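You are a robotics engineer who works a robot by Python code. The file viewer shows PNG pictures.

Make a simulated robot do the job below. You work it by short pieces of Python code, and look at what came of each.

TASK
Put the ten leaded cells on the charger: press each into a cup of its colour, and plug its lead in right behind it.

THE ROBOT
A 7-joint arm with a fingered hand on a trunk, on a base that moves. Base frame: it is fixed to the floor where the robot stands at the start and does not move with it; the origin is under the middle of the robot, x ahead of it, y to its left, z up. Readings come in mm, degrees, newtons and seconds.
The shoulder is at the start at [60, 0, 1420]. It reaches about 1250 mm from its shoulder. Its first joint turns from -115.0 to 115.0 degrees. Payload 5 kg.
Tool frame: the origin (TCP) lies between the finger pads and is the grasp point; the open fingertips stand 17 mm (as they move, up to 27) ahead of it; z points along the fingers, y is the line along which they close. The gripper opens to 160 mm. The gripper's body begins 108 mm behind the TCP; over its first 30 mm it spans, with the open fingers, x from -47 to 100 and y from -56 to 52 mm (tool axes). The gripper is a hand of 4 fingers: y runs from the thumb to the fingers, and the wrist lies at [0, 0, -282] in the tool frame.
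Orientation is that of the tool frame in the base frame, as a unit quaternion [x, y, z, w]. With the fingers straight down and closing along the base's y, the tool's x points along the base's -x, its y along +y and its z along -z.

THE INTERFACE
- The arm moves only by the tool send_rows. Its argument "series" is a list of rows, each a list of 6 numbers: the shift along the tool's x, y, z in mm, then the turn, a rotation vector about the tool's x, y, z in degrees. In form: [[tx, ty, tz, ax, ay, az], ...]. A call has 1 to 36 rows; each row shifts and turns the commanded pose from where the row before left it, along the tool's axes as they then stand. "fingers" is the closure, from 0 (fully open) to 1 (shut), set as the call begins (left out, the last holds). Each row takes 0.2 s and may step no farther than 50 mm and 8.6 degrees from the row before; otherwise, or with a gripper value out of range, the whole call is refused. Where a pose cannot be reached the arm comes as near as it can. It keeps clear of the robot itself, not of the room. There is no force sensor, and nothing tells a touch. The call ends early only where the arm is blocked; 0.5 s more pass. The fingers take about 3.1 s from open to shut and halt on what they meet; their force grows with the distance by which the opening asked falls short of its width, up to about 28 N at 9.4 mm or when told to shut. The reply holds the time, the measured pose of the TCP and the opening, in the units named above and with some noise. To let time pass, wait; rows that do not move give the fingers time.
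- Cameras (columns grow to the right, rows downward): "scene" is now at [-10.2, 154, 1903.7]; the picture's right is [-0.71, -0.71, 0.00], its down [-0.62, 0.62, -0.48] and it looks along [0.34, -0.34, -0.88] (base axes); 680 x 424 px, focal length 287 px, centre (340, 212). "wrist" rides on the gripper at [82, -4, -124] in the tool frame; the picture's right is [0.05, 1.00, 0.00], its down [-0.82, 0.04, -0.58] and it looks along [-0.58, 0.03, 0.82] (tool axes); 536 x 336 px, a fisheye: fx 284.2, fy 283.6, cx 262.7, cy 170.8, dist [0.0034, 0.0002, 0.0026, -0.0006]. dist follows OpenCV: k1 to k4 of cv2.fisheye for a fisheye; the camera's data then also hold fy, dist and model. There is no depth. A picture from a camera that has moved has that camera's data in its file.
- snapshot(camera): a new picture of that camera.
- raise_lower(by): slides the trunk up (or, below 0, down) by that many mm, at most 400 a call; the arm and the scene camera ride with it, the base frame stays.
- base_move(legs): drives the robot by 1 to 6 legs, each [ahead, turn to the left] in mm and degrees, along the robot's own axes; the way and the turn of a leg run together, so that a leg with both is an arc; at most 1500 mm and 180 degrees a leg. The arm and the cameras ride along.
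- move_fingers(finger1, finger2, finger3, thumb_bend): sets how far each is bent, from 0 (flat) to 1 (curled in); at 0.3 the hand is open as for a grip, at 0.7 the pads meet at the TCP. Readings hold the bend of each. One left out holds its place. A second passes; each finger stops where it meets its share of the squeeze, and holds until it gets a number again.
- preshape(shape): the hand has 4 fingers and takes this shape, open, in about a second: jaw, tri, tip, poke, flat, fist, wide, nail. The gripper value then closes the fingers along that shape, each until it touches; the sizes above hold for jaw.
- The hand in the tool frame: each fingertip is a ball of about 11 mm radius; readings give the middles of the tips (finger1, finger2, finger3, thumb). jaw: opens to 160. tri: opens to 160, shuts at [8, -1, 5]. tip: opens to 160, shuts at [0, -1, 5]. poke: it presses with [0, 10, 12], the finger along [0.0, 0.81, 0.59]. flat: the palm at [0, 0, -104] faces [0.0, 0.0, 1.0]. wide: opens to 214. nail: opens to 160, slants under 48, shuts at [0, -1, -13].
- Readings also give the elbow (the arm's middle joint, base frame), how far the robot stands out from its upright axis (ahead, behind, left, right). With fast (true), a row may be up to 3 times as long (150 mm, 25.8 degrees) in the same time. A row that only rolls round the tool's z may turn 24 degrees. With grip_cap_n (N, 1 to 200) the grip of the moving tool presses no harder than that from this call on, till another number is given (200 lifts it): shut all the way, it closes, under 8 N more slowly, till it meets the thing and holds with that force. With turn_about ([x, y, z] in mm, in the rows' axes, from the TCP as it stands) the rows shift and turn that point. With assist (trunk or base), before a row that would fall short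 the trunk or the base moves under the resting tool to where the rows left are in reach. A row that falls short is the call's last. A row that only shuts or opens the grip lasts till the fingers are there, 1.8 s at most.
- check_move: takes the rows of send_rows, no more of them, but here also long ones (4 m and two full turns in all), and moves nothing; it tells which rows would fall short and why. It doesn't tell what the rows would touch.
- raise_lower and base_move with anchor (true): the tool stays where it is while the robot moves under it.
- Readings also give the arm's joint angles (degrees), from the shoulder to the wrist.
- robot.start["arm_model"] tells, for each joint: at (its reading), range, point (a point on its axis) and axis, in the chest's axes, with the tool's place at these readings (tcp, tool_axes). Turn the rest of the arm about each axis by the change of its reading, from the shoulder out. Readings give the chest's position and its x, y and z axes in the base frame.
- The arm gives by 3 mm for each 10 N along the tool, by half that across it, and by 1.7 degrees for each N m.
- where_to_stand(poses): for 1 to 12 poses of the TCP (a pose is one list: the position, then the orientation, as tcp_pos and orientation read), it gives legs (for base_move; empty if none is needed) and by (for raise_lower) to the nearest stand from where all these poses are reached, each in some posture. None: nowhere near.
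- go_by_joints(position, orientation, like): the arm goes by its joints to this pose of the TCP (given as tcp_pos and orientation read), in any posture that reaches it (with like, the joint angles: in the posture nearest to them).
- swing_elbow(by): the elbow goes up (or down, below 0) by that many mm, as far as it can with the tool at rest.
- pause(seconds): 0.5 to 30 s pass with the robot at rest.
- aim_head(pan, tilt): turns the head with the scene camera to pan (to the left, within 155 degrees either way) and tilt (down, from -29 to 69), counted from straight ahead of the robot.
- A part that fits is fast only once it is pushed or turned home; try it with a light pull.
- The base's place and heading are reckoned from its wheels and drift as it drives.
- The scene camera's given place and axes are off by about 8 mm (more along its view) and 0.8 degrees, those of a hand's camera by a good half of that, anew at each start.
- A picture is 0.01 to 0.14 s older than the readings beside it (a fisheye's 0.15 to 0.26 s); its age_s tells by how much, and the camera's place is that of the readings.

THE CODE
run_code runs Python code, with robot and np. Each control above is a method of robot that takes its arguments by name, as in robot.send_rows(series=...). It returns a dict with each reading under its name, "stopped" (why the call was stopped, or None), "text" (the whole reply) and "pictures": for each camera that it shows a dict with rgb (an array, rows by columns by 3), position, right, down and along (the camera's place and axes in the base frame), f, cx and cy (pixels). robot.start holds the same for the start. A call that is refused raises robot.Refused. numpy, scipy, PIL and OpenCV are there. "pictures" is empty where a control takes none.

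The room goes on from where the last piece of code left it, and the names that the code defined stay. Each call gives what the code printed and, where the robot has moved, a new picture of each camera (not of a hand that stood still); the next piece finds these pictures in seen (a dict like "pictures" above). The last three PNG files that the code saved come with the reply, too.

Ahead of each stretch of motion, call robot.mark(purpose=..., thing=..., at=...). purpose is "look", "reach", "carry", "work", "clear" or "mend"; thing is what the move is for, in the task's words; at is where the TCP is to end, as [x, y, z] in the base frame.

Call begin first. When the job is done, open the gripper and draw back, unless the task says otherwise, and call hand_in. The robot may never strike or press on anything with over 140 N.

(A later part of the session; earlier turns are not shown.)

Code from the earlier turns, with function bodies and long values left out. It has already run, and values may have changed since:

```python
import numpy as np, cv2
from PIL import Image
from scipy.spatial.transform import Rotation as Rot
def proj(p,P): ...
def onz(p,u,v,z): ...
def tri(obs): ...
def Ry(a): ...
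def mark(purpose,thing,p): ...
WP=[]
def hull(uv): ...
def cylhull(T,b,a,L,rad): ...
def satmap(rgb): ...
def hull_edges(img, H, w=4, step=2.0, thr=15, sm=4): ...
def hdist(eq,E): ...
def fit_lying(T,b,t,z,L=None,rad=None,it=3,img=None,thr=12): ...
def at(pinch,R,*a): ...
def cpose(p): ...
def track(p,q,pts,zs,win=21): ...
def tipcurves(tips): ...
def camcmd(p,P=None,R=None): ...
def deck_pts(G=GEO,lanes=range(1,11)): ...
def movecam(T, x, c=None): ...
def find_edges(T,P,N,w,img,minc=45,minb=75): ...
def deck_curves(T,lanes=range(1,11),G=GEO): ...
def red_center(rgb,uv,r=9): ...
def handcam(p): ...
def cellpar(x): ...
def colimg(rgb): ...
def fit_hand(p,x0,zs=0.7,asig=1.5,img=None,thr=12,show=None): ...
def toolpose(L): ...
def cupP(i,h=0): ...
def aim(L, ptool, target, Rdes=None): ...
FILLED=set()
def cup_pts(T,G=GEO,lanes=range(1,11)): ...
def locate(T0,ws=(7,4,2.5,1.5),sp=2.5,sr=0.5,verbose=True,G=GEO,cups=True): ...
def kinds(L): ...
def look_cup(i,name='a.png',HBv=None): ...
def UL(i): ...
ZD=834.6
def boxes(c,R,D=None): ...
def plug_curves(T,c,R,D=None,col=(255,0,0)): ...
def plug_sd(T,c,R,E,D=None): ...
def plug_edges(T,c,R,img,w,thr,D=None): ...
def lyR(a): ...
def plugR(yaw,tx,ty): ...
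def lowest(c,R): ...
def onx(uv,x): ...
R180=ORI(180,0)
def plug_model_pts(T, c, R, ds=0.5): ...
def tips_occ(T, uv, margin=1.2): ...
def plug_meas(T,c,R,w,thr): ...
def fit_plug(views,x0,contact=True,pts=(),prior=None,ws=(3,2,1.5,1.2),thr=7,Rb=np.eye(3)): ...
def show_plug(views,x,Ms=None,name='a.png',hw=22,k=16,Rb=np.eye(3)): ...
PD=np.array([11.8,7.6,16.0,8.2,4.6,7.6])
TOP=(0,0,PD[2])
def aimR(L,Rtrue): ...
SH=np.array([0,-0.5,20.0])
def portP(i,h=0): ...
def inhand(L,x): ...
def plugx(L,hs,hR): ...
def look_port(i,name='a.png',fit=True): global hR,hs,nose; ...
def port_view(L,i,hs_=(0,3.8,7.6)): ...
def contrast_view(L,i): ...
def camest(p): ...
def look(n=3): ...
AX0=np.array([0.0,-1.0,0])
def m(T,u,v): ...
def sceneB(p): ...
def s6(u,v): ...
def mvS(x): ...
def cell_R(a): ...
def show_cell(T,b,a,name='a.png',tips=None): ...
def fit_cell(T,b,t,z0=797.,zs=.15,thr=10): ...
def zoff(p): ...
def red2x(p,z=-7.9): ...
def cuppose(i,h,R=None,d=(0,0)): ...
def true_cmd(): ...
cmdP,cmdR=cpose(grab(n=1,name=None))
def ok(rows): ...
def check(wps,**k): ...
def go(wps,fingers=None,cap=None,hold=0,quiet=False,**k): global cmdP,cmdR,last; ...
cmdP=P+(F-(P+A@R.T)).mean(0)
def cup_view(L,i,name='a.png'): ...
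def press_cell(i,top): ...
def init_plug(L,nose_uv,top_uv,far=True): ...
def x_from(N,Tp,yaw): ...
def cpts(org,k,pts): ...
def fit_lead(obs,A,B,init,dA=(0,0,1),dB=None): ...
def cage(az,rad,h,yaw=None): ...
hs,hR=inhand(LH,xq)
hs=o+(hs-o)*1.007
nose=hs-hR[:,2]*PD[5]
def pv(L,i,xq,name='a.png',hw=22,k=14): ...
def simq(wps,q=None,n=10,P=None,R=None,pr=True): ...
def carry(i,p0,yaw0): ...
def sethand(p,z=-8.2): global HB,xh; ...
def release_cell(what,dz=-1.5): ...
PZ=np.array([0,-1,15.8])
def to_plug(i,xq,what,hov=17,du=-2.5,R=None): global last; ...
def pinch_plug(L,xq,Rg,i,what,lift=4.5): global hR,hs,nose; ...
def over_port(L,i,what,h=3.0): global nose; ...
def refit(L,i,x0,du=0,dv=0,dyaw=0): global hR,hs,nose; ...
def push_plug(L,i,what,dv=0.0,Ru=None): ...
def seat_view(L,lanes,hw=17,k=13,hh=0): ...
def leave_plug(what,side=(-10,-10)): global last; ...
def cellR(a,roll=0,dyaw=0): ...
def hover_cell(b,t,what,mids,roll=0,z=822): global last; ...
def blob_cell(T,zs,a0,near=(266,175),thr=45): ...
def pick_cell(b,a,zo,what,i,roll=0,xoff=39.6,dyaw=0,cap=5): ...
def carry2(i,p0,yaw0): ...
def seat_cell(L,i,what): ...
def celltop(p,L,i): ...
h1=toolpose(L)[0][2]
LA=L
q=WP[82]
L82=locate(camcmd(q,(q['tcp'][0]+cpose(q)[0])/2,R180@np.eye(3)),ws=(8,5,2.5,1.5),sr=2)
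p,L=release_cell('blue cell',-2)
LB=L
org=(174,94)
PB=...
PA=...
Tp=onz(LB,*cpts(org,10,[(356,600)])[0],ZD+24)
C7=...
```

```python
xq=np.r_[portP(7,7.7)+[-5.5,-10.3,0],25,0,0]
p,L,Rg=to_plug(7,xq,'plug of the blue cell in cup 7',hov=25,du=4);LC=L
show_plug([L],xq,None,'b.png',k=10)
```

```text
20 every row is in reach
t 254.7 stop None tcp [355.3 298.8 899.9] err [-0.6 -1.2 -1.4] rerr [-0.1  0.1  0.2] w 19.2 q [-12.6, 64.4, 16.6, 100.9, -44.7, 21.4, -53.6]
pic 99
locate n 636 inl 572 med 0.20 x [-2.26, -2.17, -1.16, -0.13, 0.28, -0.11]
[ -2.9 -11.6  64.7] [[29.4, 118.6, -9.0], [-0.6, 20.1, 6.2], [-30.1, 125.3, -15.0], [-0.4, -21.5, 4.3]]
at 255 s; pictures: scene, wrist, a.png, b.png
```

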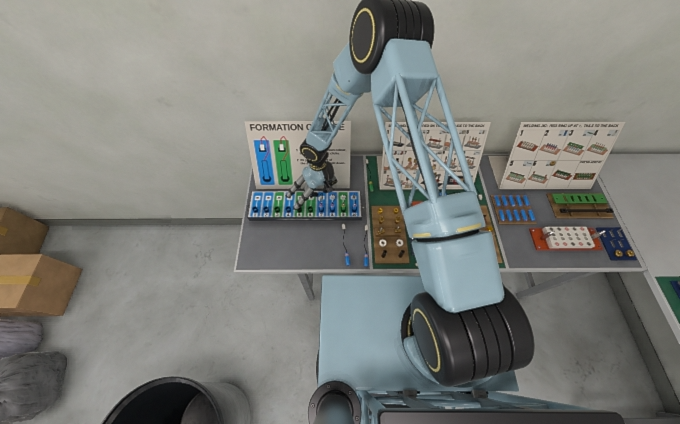

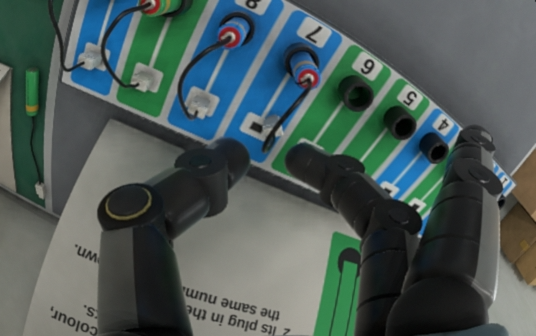

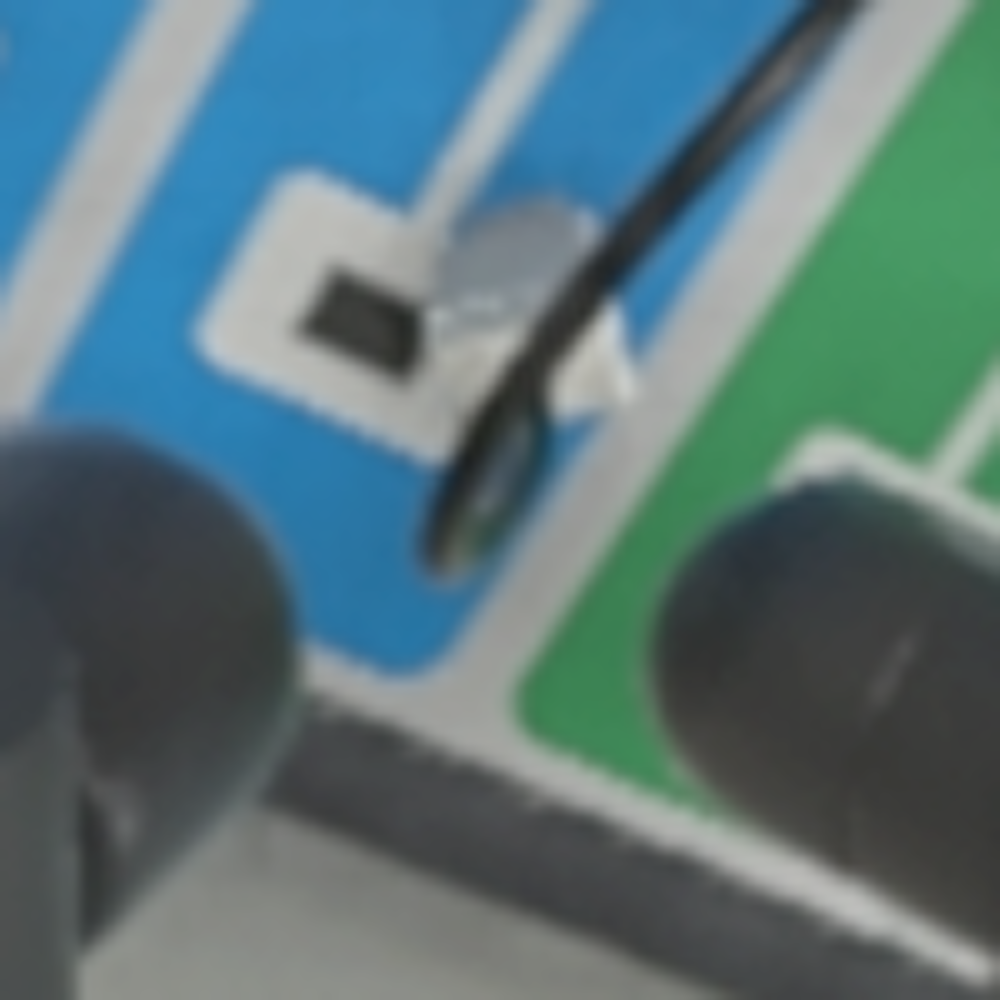

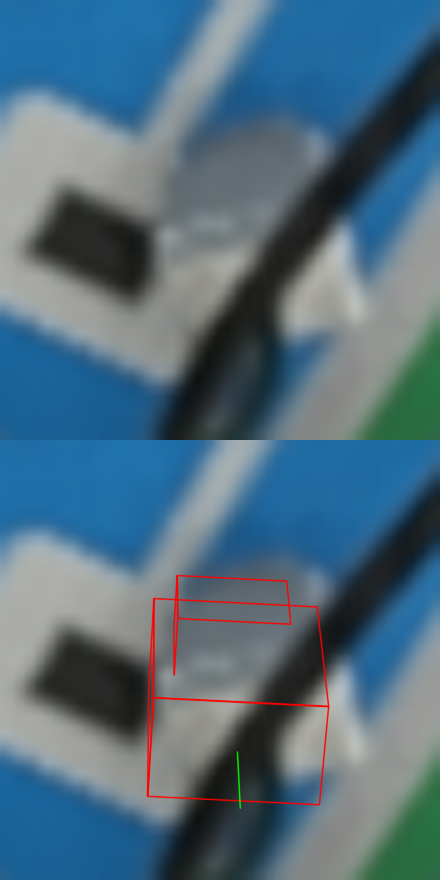

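```python
x0=np.r_[portP(7,7.7)+[-6.5,-12,0],42,0,0]
tB=cpts(org,10,[(356,600)])[0]
xq,Ms=fit_plug([LC],x0,True,pts=[(LB,tB,TOP)],prior=(x0,np.array([3,3,2,15,8,8])))
show_plug([LC,LB],xq,Ms,'a.png',k=12);print(xq-np.r_[portP(7),0,0,0])
PC=cpts((220,95),10,[(830,10),(740,115),(650,220),(570,315),(500,400),(455,475),(437,540),(450,572),(490,535),(525,480),(538,430)])
Tp=xq[:3]+plugR(*xq[3:])[:,2]*16
C7=fit_lead([(LA,PA),(LB,PB),(LC,PC)],cupP(7,49),Tp,C7[50:251:50]);print(C7[220::12]-portP(7),Tp-portP(7))
```

```text
plug [349.7, 296.4, 842.3, 45.1, 1.1, -0.5] n [114] med 0.10
Traceback (most recent call last):
  File "code136", line 4, in <module>
    show_plug([LC,LB],xq,Ms,'a.png',k=12);print(xq-np.r_[portP(7),0,0,0])
    ~~~~~~~~~^^^^^^^^^^^^^^^^^^^^^^^^^^^^
  File "code47", line 57, in show_plug
    ims.append(np.vstack([overlay(T['rgb'],[],box,k,None,.9),overlay(T['rgb'],plug_curves(T,x[:3],Rb@plugR(*x[3:]))+([(e,(255,255,0)) for e in Ms[i][1][::2]] if Ms else []),box,k,None,.9)]))
                                                                                                                                               ~~^^^
IndexError: list index out of range
at 255 s; pictures: none, as the robot has not moved
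```

```python
show_plug([LC],xq,Ms,'a.png',k=12);print(xq-np.r_[portP(7),0,0,0])
PC=cpts((220,95),10,[(830,10),(740,115),(650,220),(570,315),(500,400),(455,475),(437,540),(450,572),(490,535),(525,480),(538,430)])
Tp=xq[:3]+plugR(*xq[3:])[:,2]*16
C7=fit_lead([(LA,PA),(LB,PB),(LC,PC)],cupP(7,49),Tp,C7[50:251:50]);print(C7[220::12]-portP(7),Tp-portP(7))
```

```text
[ -6.3 -12.2   7.7  45.1   1.1  -0.5]
len 111 res [0.33, 0.97]
[[ -2.3 -13.6  49.4]
 [ -3.5 -13.2  45.7]
 [ -4.6 -12.9  42.1]
 [ -5.4 -12.7  38.3]
 [ -6.  -12.6  34.4]
 [ -6.3 -12.5  30.4]
 [ -6.5 -12.5  26.2]] [ -6.5 -12.5  23.7]
at 255 s; pictures: a.png
```

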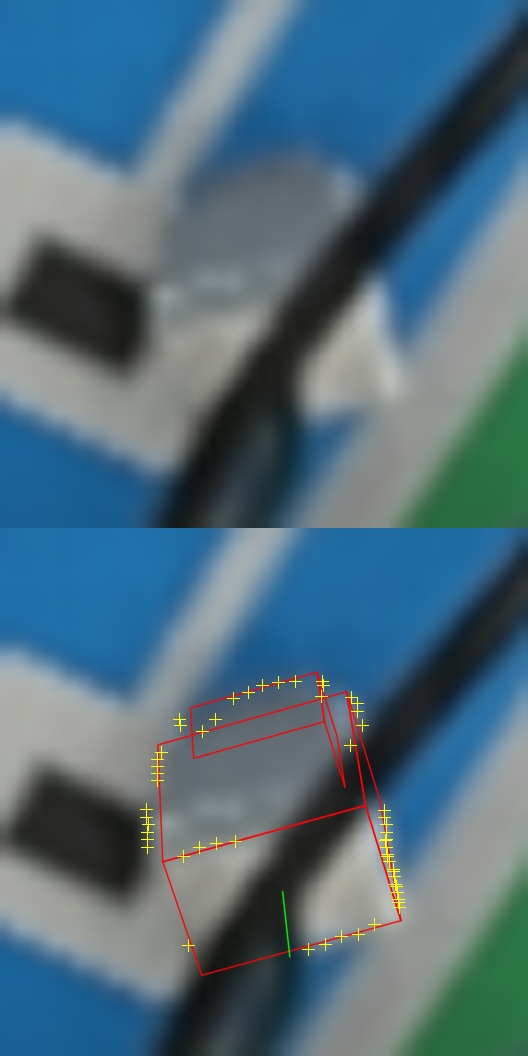

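```python
def pinch_plug(L,xq,Rg,i,what):
    global hs,hR,nose
    Rp=plugR(*xq[3:]);Tp=xq[:3]+Rp[:,2]*16
    w=aim(L,PZ,Tp,aimR(L,Rg));z=-Rg[:,2]
    mark('reach',what,w[0])
    go([(w[0]+z*7,w[1],7),w+(3.5,)],fingers=0.92,quiet=True)
    go([],fingers=1.0,cap=4,hold=5)
    p,L=look();hs,hR=inhand(L,xq);print('in hand (pred)',hs+hR[:,2]*16,p['tips'])
    show_plug([L],xq,None,'b.png',k=10)
    return p,L
Rg=plugR(35,1.1,-0.5)@R180
p,L=pinch_plug(LC,xq,Rg,7,'plug of the blue cell in cup 7')
p,L,x0=over_port(L,7,'plug of the blue cell in cup 7')
```

```text
t 258.0 stop None tcp [350.4 296.8 876.2] err [-1.  -1.6  0.1] rerr [-0.1 -0.2  0. ] w 0.0 q [-14.6, 66.8, 15.3, 99.6, -49.4, 20.5, -58.1]
pic 100
locate n 454 inl 401 med 0.21 x [-2.43, -0.73, -1.3, -0.61, -0.06, -0.24]
in hand (pred) [ 0.2 -0.5 16.2] [[29.6, 111.8, -5.1], [0.5, 9.3, 7.4], [-30.0, 107.8, -2.7], [0.5, -14.1, 6.3]]
t 260.8 stop None tcp [357.3 311.  875.9] err [-0.9 -0.6 -3.1] rerr [ 0.2 -0.4  0. ] w 0.0 q [-17.3, 66.2, 10.1, 97.8, -31.0, 18.7, -30.1]
pic 101
locate n 881 inl 781 med 0.20 x [-3.17, -0.45, -0.2, 0.13, -0.19, -0.19]
pred [ 0.1  1.6  8.9  0.1  0.7 -0.1] tool h 41.155299794238545
nose rel port [0.1 1.7 1.3]
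at 261 s; pictures: scene, wrist, b.png, a.png
```

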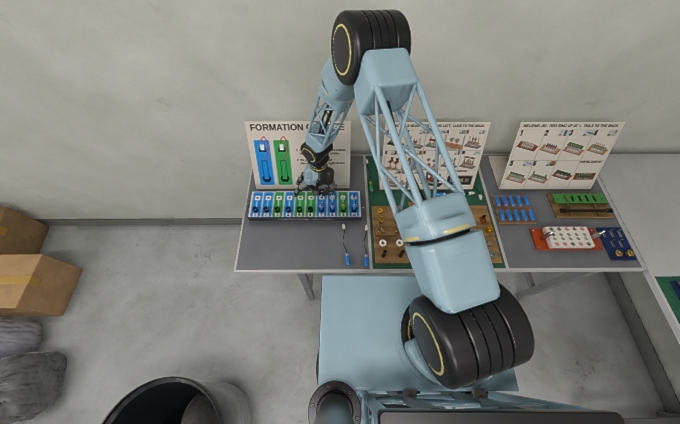

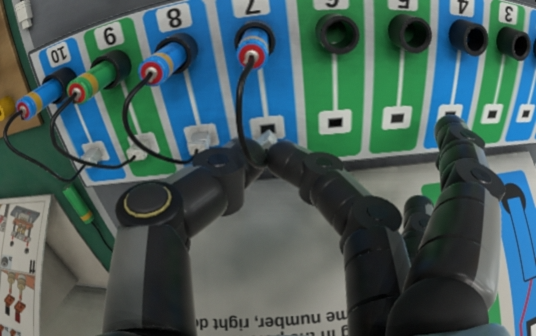

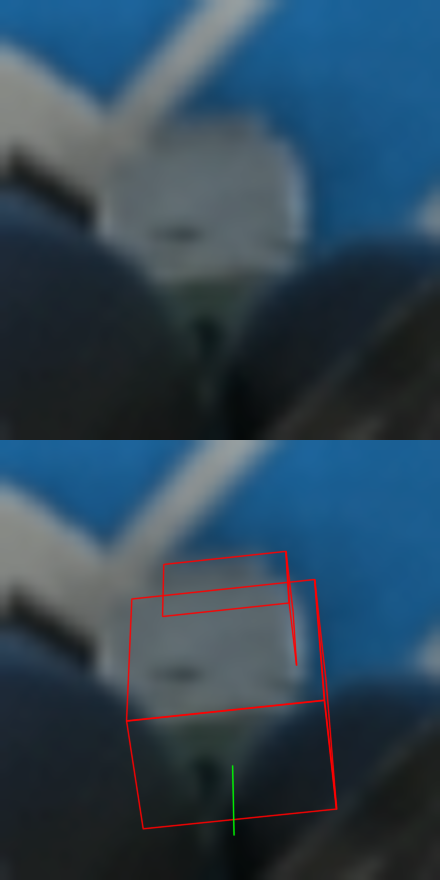

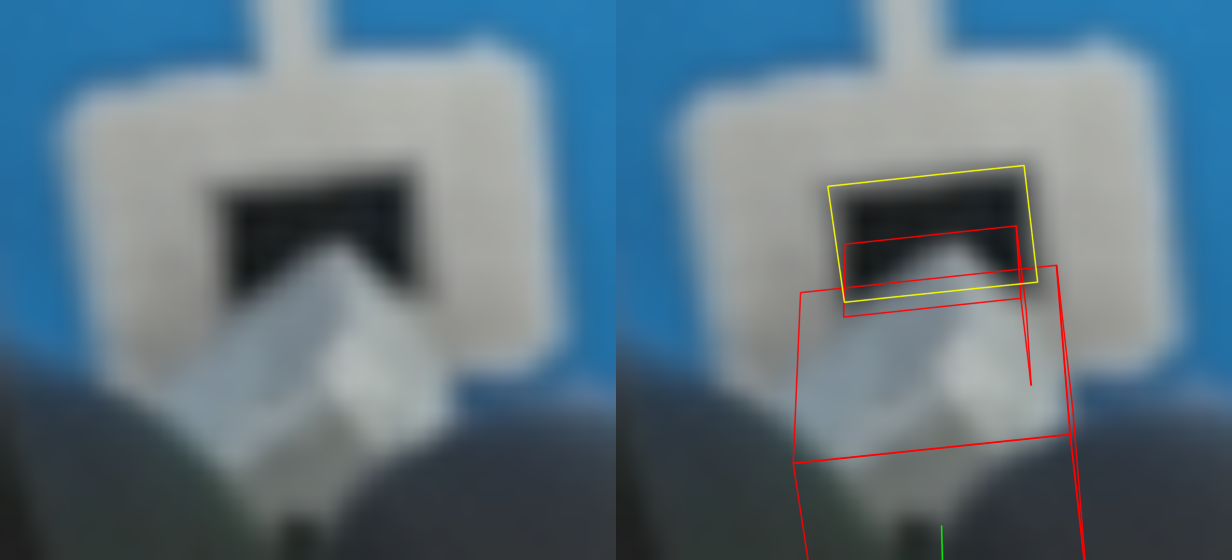

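```python
for yaw in(30,40,50):
    x1=np.r_[portP(7,8.9)+[1.5,4.5,0],yaw,0,0]
    x,Ms=fit_plug([L],x1,False,prior=(x1,np.array([2,2,.3,12,4,4])))
x1=np.r_[portP(7,8.9)+[1.5,4.5,0],35,0,0];x,Ms=fit_plug([L],x1,False,prior=(x1,np.array([2,2,.3,12,4,4])))
show_plug([L],x,Ms,'a.png',k=14);print(x-np.r_[portP(7),0,0,0])
```

```text
plug [357.0, 311.4, 843.5, 35.5, 3.4, 2.8] n [70] med 0.22
plug [357.2, 311.5, 843.5, 36.4, 3.9, 1.4] n [73] med 0.24
plug [357.5, 311.0, 843.5, 33.5, 8.6, -0.4] n [53] med 0.11
plug [357.5, 311.0, 843.5, 33.1, 8.5, -0.2] n [53] med 0.09
[ 1.5  2.4  8.9 33.1  8.5 -0.2]
at 261 s; pictures: a.png
```

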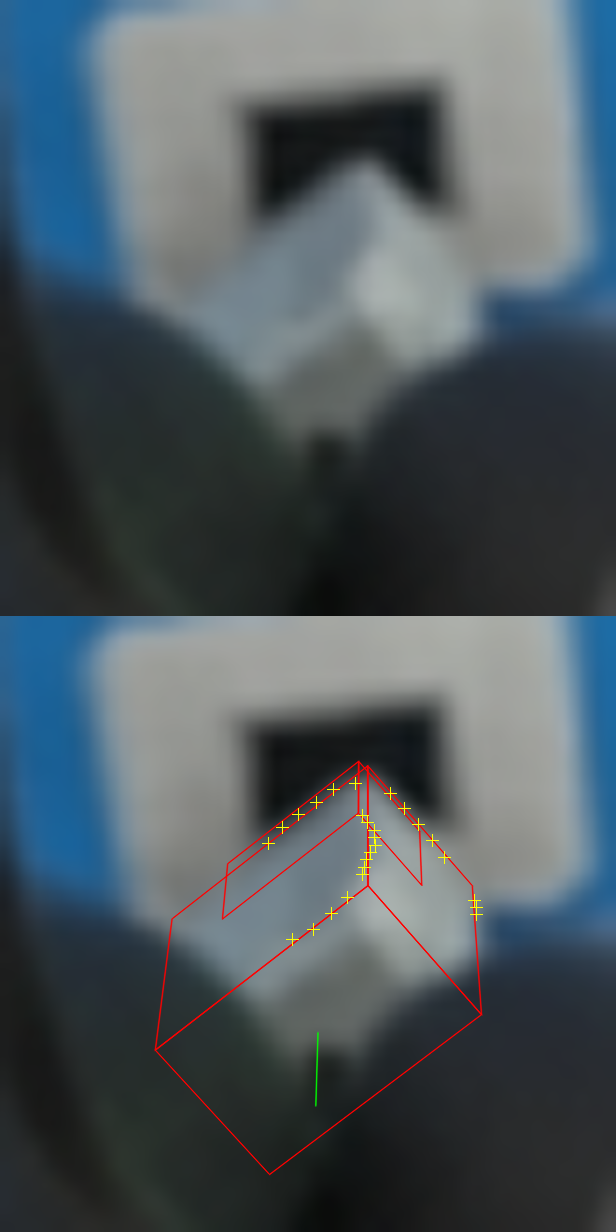

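```python
Rg=plugR(35,3,0)@R180
mark('mend','plug of the blue cell in cup 7',cmdP+[0,2,-14])
go([(cmdP+[0,2.0,-2.5],cmdR,2)],quiet=True)
go([],fingers=0.86,cap=200,hold=1,quiet=True)
w=aim(L,SH+[0,0,12],x[:3]+[0,2,-1.2],aimR(L,Rg))
go([w],hold=1)
p,L=look(5);LC=L
x0=x+[0,2,-1.2,0,-4,0];xq,Ms=fit_plug([L],x0,True,prior=(x0,np.array([2.5,2.5,1,10,6,6])));show_plug([L],xq,Ms,'a.png',k=14);print(xq-np.r_[portP(7),0,0,0],inhand(L,xq)[0])
```

```text
t 264.3 stop None tcp [359.  313.5 872. ] err [-0.7 -1.  -3. ] rerr [0.1 0.1 0.1] w 23.3 q [-14.2, 66.8, 14.0, 99.4, -50.3, 17.6, -58.3]
pic 102
locate n 438 inl 376 med 0.29 x [-2.66, -1.57, -0.48, -0.28, 0.26, -0.12]
plug [359.5, 313.4, 842.6, 32.1, 7.8, 2.5] n [67] med 0.23
[ 3.5  4.8  8.  32.1  7.8  2.5] [ 1.2 -2.3 29.2]
at 264 s; pictures: scene, wrist, a.png
```

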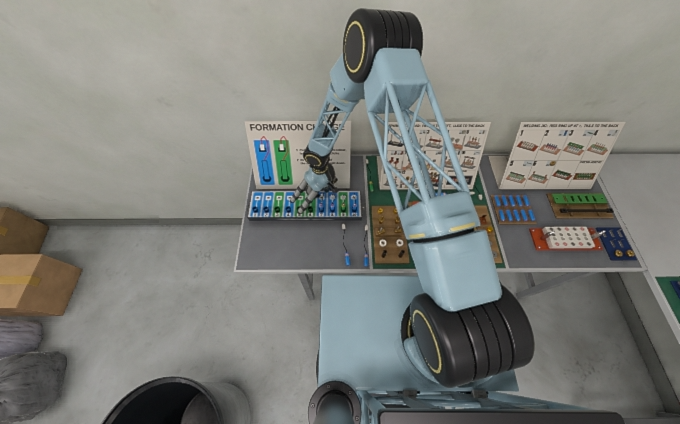

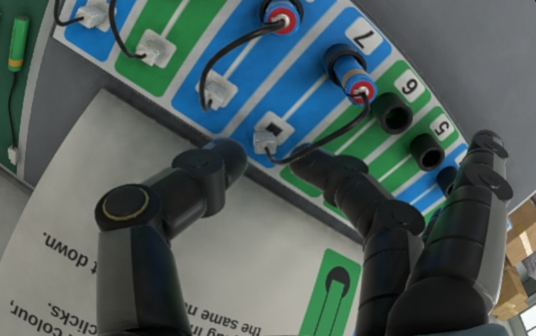

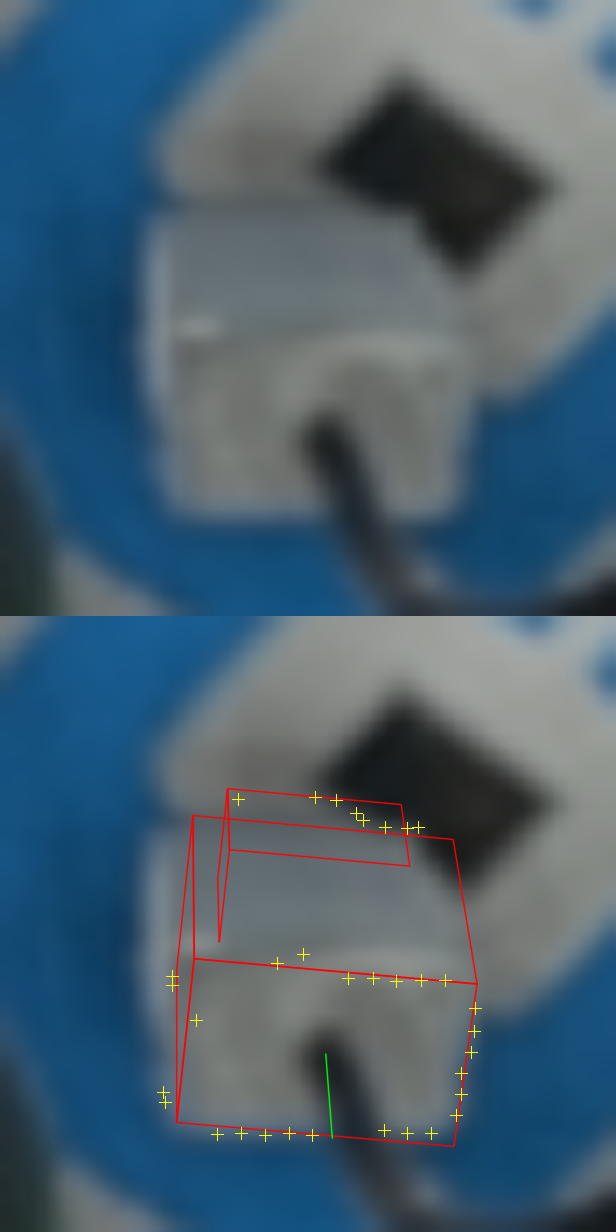

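```python
u,v=proj(L,xq[:3]+plugR(*xq[3:])[:,2]*4).astype(int);o_=(u-22,v-22)
tC=cpts(o_,14,[(322,428)])[0]
P,R=toolpose(L);Rp=plugR(*xq[3:]);Tp=xq[:3]+Rp[:,2]*16;N=xq[:3]-Rp[:,2]*7.6-2.3*R[:,1]-0.8*R[:,0]
x0=x_from(N,Tp-0.4*R[:,1],36)
x2,Ms=fit_plug([L],x0,True,pts=[(L,tC,TOP)],prior=(x0,np.array([1.5,1.5,1,6,4,4])),ws=(2,1.5,1.2));show_plug([L],x2,Ms,'a.png',k=14);print(x2-np.r_[portP(7),0,0,0],inhand(L,x2))
```

```text
plug [361.1, 314.3, 843.0, 33.7, 11.8, -2.4] n [138] med 0.18
[ 5.1  5.7  8.4 33.7 11.8 -2.4] (array([ 1.4, -4.1, 28.8]), array([[ 0. , -1. ,  0.1],
       [-1. , -0. ,  0.1],
       [-0.1, -0.1, -1. ]]))
at 264 s; pictures: a.png
```

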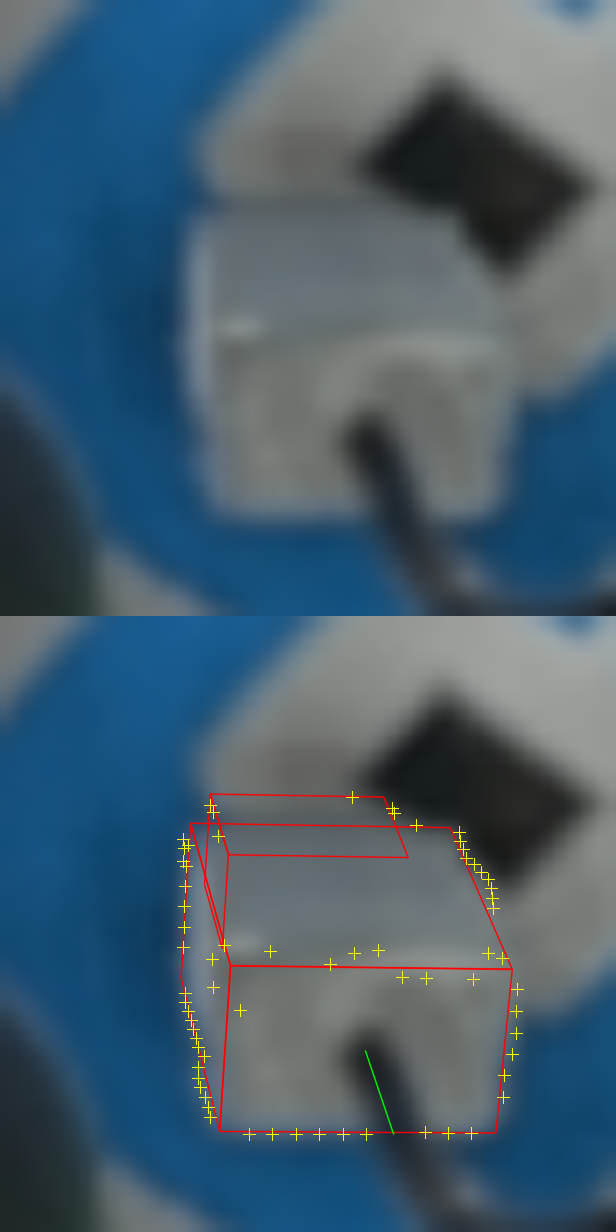

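```python
xq=x2;Rp=plugR(*xq[3:]);Gp=xq[:3]+Rp[:,2]*13.3
Rg=plugR(34,6.6,3.0)@R180;GZ=np.array([0.7,-0.8,5.0])
w=aim(L,GZ,Gp,aimR(L,Rg));z=-Rg[:,2]
mark('reach','plug of the blue cell in cup 7',w[0])
go([(w[0]+z*5,w[1],4),w+(3,)],hold=1)
go([],fingers=1.0,cap=6,hold=7)
p,L=look(5);print(p['tips'],toolpose(L)[0]-portP(7))
P,R=toolpose(L);N=xq[:3]-Rp[:,2]*7.6;x0=x_from(N,P+R@GZ,34);x,Ms=fit_plug([L],x0,True,prior=(x0,np.array([1.5,1.5,1,4,4,4])),ws=(2,1.5,1.2));show_plug([L],x,Ms,'a.png',k=14);print(inhand(L,x))
```

```text
t 265.5 stop None tcp [362.  313.4 861.1] err [-0.3 -0.5 -3.1] rerr [ 0.1 -0.5  0.2] w 23.3 q [-19.9, 66.4, 6.0, 102.0, -52.2, 7.2, -51.9]
t 268.0 stop None tcp [361.8 313.3 861.6] err [-0.5 -0.6 -2.6] rerr [ 0.1 -0.5  0.2] w 7.6 q [-19.9, 66.4, 6.1, 102.0, -52.2, 7.3, -51.9]
pic 103
locate n 370 inl 316 med 0.30 x [-2.5, -1.45, -0.82, -0.52, -0.16, 0.04]
[[29.8, 99.2, 3.0], [-0.5, 14.2, 6.4], [-30.1, 98.7, 2.8], [-0.1, -15.9, 4.6]] [ 3.6  3.4 26.1]
plug [360.4, 313.9, 843.1, 33.4, 13.2, -4.4] n [42] med 0.15
(array([ 1. , -1.3, 17.6]), array([[ 0. , -1. ,  0. ],
       [-1. , -0. ,  0.2],
       [-0.2, -0. , -1. ]]))
at 268 s; pictures: scene, wrist, a.png
```

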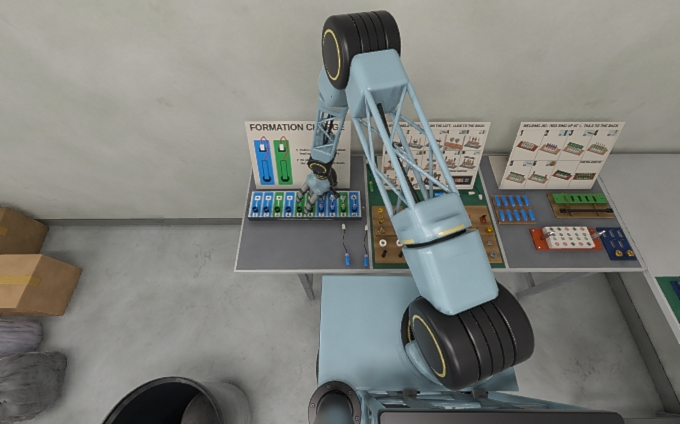

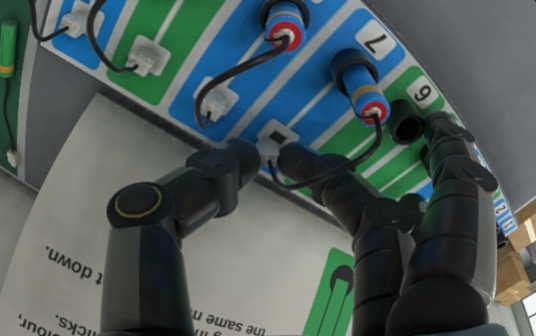

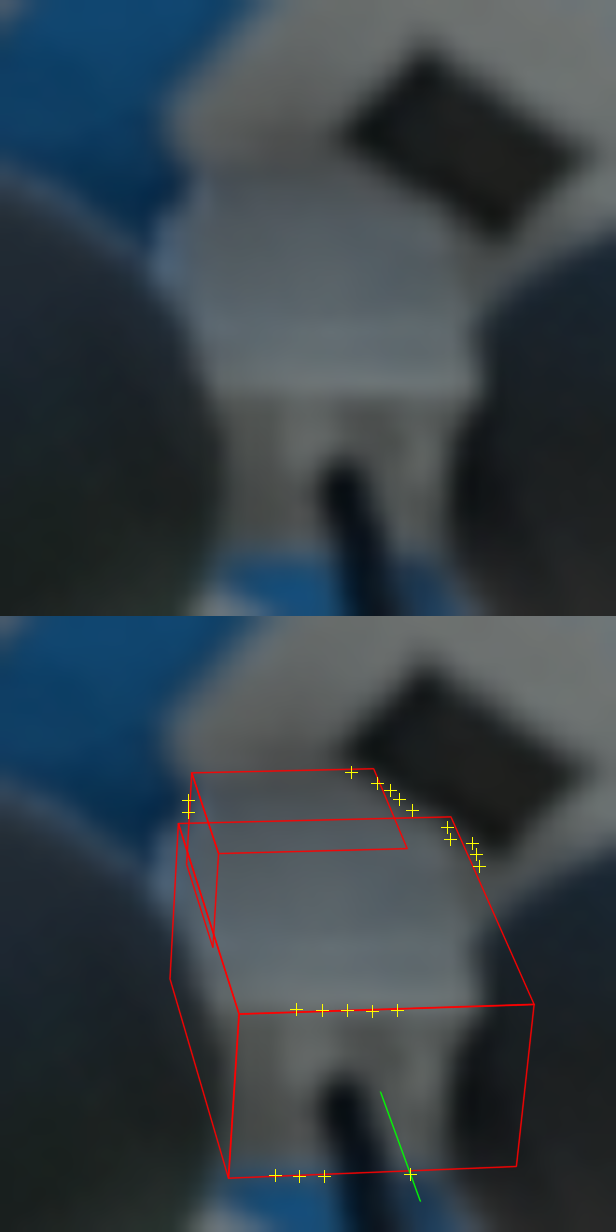

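```python
Rp=plugR(*x[3:]);Tp=x[:3]+Rp[:,2]*16-1.7*R[:,1];N=x[:3]-Rp[:,2]*7.6
x=x_from(N,Tp,33.5);hs,hR=inhand(L,x);print(hs,np.round(hR,2).tolist())
def over_port(L,i,what,h=3.0,lift=4.0,Rd=None):
    global nose
    nose=hs-hR[:,2]*PD[5];Rd=aimR(L,hR.T) if Rd is None else Rd
    w=aim(L,nose,portP(i,h),Rd);d=w[0]-cmdP
    mark('carry',what,w[0]+[0,0,-10])
    rv=Rot.from_matrix(Rd@cmdR.T).as_rotvec();Rm=lambda t:Rot.from_rotvec(rv*t).as_matrix()@cmdR
    go([(cmdP+[0,0,lift]+d*[.08,.08,0],cmdR,4),(cmdP+d*[.7,.7,1]+[0,0,max(lift-2.5,2.5)],Rm(.8),5),w+(3,)],hold=2,rstep=6)
    p,L=look(5);x0=plugx(L,hs,hR);print('pred',x0-np.r_[portP(i),0,0,0],'tool h',toolpose(L)[0][2]-ZD);pv(L,i,x0)
    return p,L,x0
p,L,x0=over_port(L,7,'plug of the blue cell in cup 7',h=3.5,lift=9)
```

```text
[ 1.  -1.8 17.6] [[0.01, -1.0, 0.03], [-1.0, -0.01, 0.1], [-0.1, -0.03, -0.99]]
t 270.5 stop None tcp [357.9 310.5 864.3] err [-0.6 -1.5 -2.6] rerr [0.1 0.1 0. ] w 7.6 q [-9.1, 68.7, 17.0, 97.7, -35.7, 17.3, -41.8]
pic 104
locate n 895 inl 785 med 0.20 x [-2.83, -0.73, -0.07, 0.03, 0.15, 0.06]
pred [ 0.6  0.2 11.6  0.   0.5  0.3] tool h 29.264760712005796
nose rel port [0.6 0.3 4. ]
at 271 s; pictures: scene, wrist, a.png
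```

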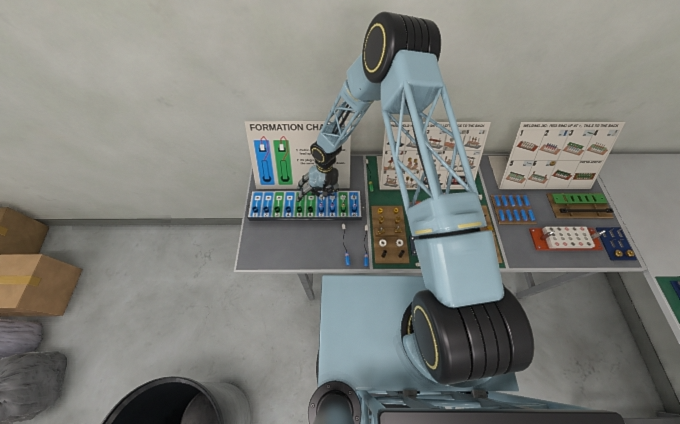

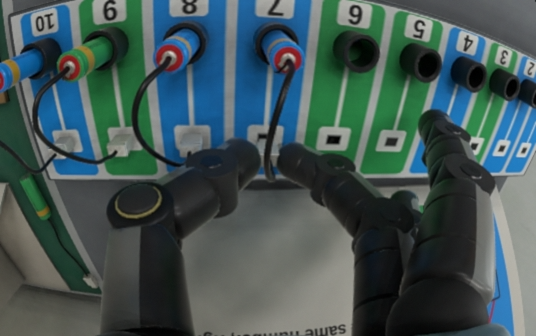

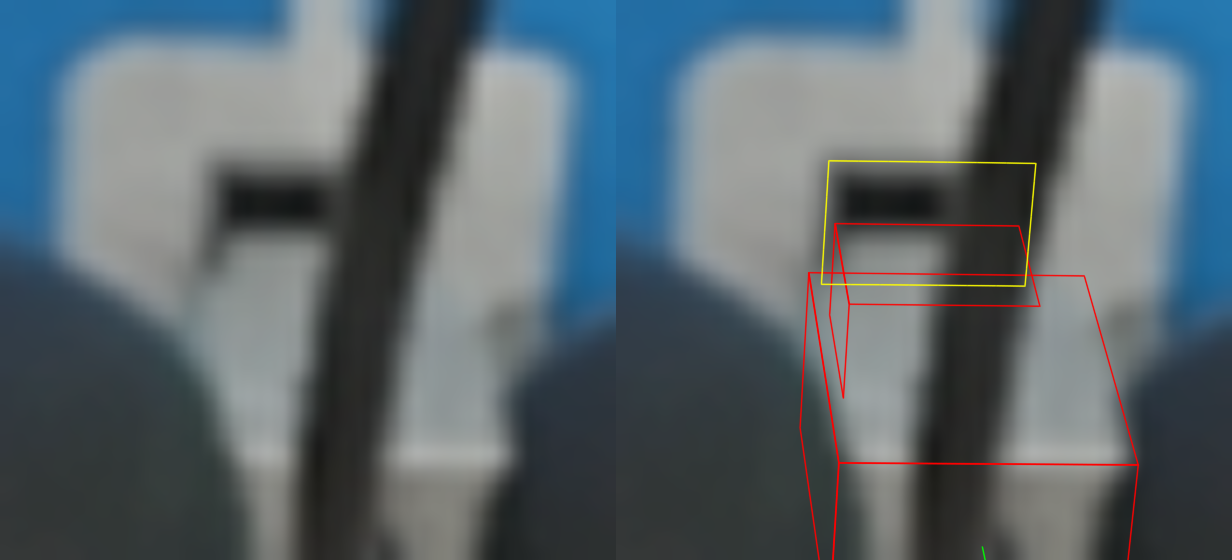

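```python
pe=cmdP+[-0.5,-0.6,-7.6]
mark('work','plug of the blue cell in cup 7',pe)
go([(cmdP+[-0.5,-0.6,-2.5],cmdR,2.5),(pe,cmdR,2)],hold=1)
p,L=look(4);print(toolpose(L)[0]-portP(7));Image.fromarray(port_view(L,7)).save('a.png')
```

```text
t 271.6 stop None tcp [358.2 309.4 859.2] err [ 0.2 -2.1 -0.1] rerr [0.2 0.1 0.2] w 8.2 q [-9.4, 69.2, 16.8, 97.5, -35.8, 16.9, -41.6]
pic 105
locate n 869 inl 777 med 0.20 x [-2.55, -1.44, -0.06, 0.11, 0.27, -0.04]
[ 0.   0.1 24.5]
at 272 s; pictures: scene, wrist, a.png
```

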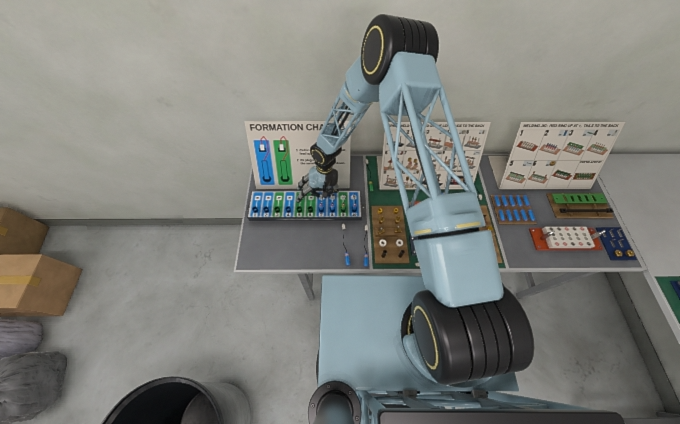

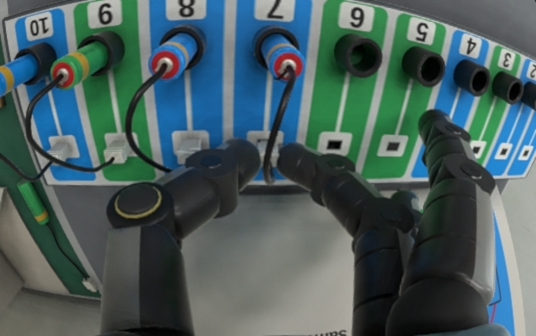

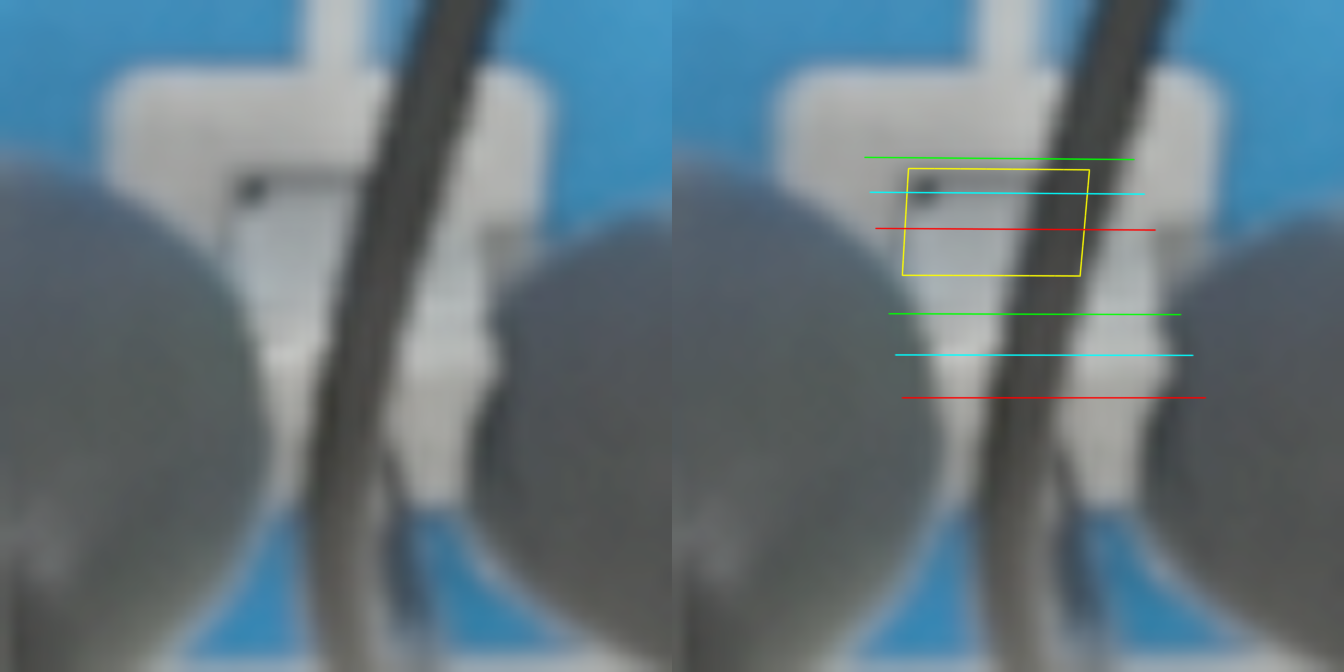

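```python
go([(cmdP+[0,0.3,-2.8],cmdR,2)],hold=1)
p,L=look(3);print(toolpose(L)[0]-portP(7));a=port_view(L,7)
Ru=aimR(L,R180)
go([],fingers=0.885,cap=200,hold=2,quiet=True)
w=aim(L,AX0,portP(7,40.5),Ru)
go([(cmdP+[0,0,9],cmdR,6),w+(6,)],quiet=True)
go([],fingers=1.0,cap=3,hold=5)
p,L=look(3);print(toolpose(L)[0]-portP(7),p['tips']);Image.fromarray(np.vstack([a[60:560],port_view(L,7)[60:560]])).save('a.png')
```

```text
t 272.5 stop None tcp [357.8 310.3 858.2] err [-0.3 -1.5  1.7] rerr [0.2 0.1 0.2] w 8.8 q [-9.4, 69.4, 16.7, 97.3, -35.8, 16.9, -41.6]
pic 106
locate n 849 inl 757 med 0.20 x [-3.05, -1.59, -0.78, 0.09, 0.29, -0.04]
[-0.1  0.4 21.6]
t 276.9 stop None tcp [356.9 310.3 874.6] err [-0.2 -1.  -0.8] rerr [-0.  -0.2 -0.2] w 0.2 q [-16.0, 66.8, 11.9, 97.4, -35.2, 20.0, -36.7]
pic 107
locate n 862 inl 761 med 0.20 x [-3.03, -0.43, -0.35, -0.03, -0.01, -0.33]
[-0.9  1.2 39.1] [[29.9, 112.6, -5.7], [-0.4, 9.8, 6.8], [-30.5, 114.6, -6.0], [-0.4, -9.7, 5.8]]
at 277 s; pictures: scene, wrist, a.png
```

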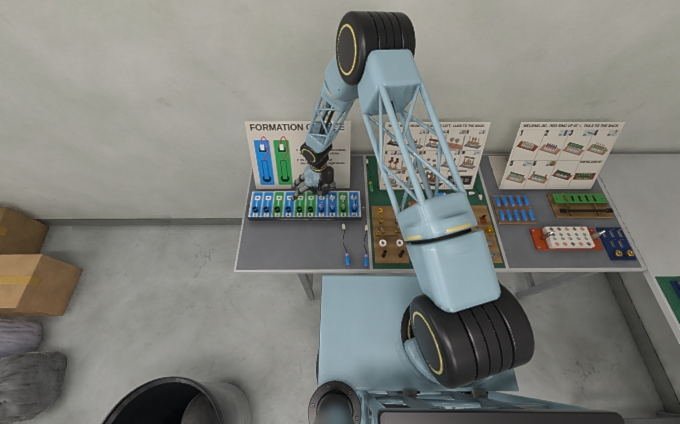

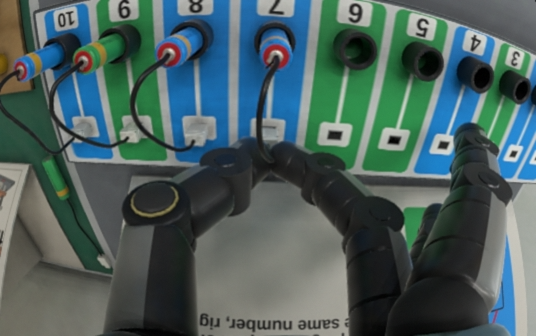

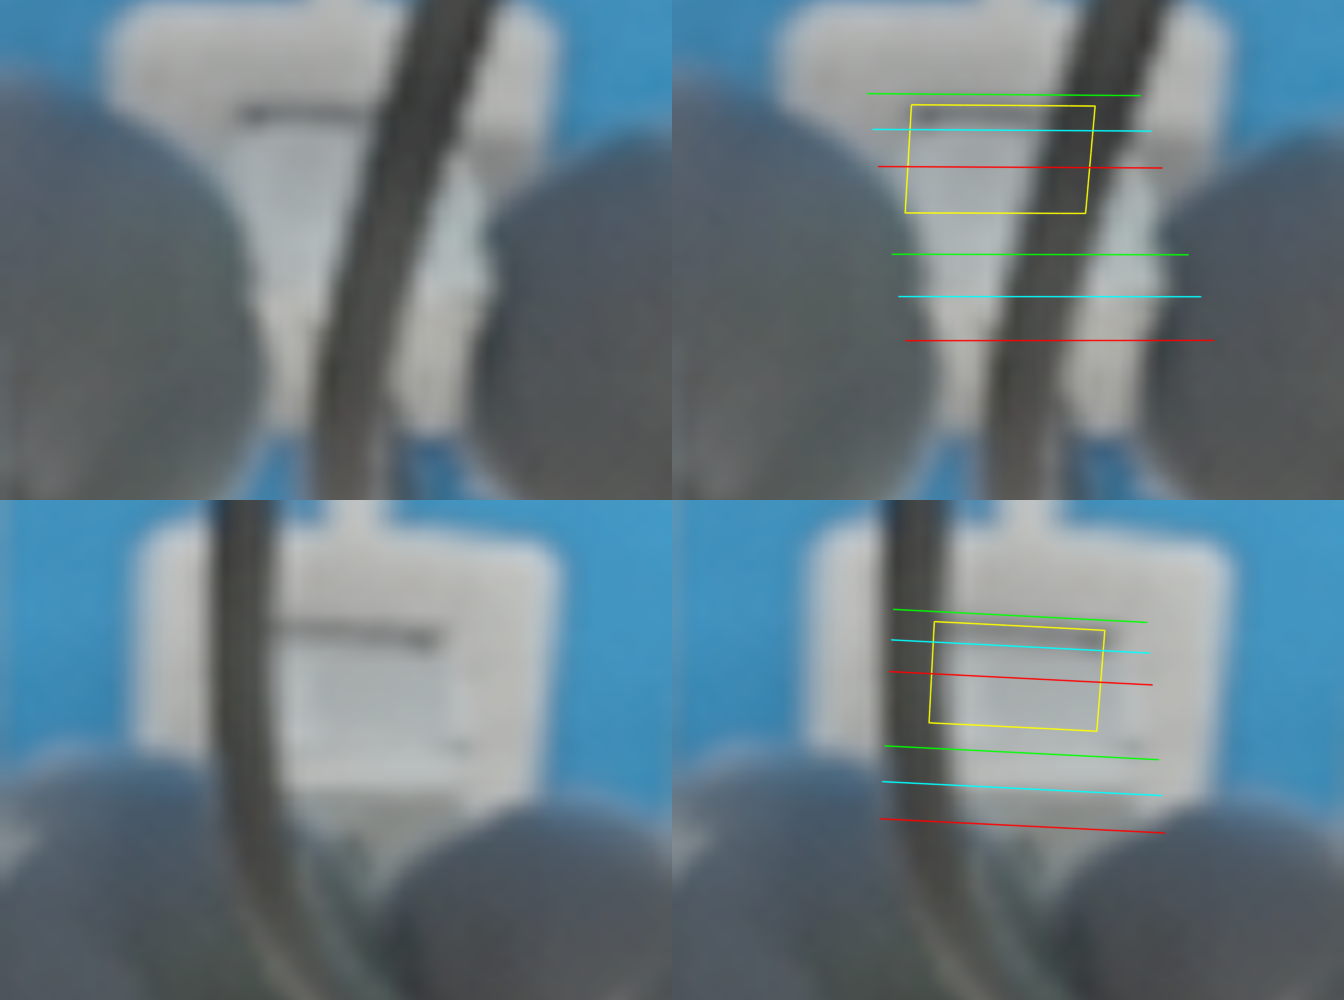

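```python
def push_plug(L,i,what,dv=0.0,Ru=None,slack=0.):
    Ru=cmdR if Ru is None else Ru
    w1=aim(L,AX0,portP(i,35.5)+[0,dv,0],Ru);w2=aim(L,AX0,portP(i,25)+[0.5,dv,0],Ru)
    mark('work',what,w2[0]+[0,0,6])
    go([w1+(2,),w2+(3,)],hold=2)
    p,L=look();h1=toolpose(L)[0]-portP(i);print('pushed',h1,p['tips'][1],p['tips'][3]);a=port_view(L,i)
    if h1[2]>33.0:
        Image.fromarray(a).save('a.png');print('NOT HOME');return p,L
    go([(cmdP+[0,0,14.0+slack],cmdR,4)],hold=2)
    p,L=look();print('pulled',toolpose(L)[0]-portP(i))
    Image.fromarray(np.vstack([a[60:460],port_view(L,i)[60:460]])).save('a.png');Image.fromarray(contrast_view(L,i)).save('b.png')
    return p,L
p,L=push_plug(L,7,'plug of the blue cell in cup 7',0.0,slack=2)
```

```text
t 278.6 stop None tcp [356.5 310.6 866.8] err [-1.1  0.5  5.5] rerr [ 0.2 -0.2 -0. ] w 0.2 q [-16.4, 67.6, 11.4, 97.0, -35.4, 19.2, -36.4]
pic 108
locate n 817 inl 715 med 0.20 x [-3.2, -1.57, -1.03, 0.2, 0.1, -0.31]
pushed [-1.7  0.6 31.4] [0.2, 8.9, 6.8] [-0.1, -8.7, 4.9]
t 279.9 stop None tcp [356.2 309.2 874.4] err [-1.3 -0.9 -2.9] rerr [ 0.  -0.3 -0.2] w 0.2 q [-16.3, 66.7, 11.7, 97.7, -35.2, 19.6, -36.4]
pic 109
locate n 848 inl 758 med 0.20 x [-2.53, -1.33, -1.0, 0.0, -0.03, -0.34]
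pulled [-1.3 -0.9 38.2]
at 280 s; pictures: scene, wrist, a.png, b.png
```

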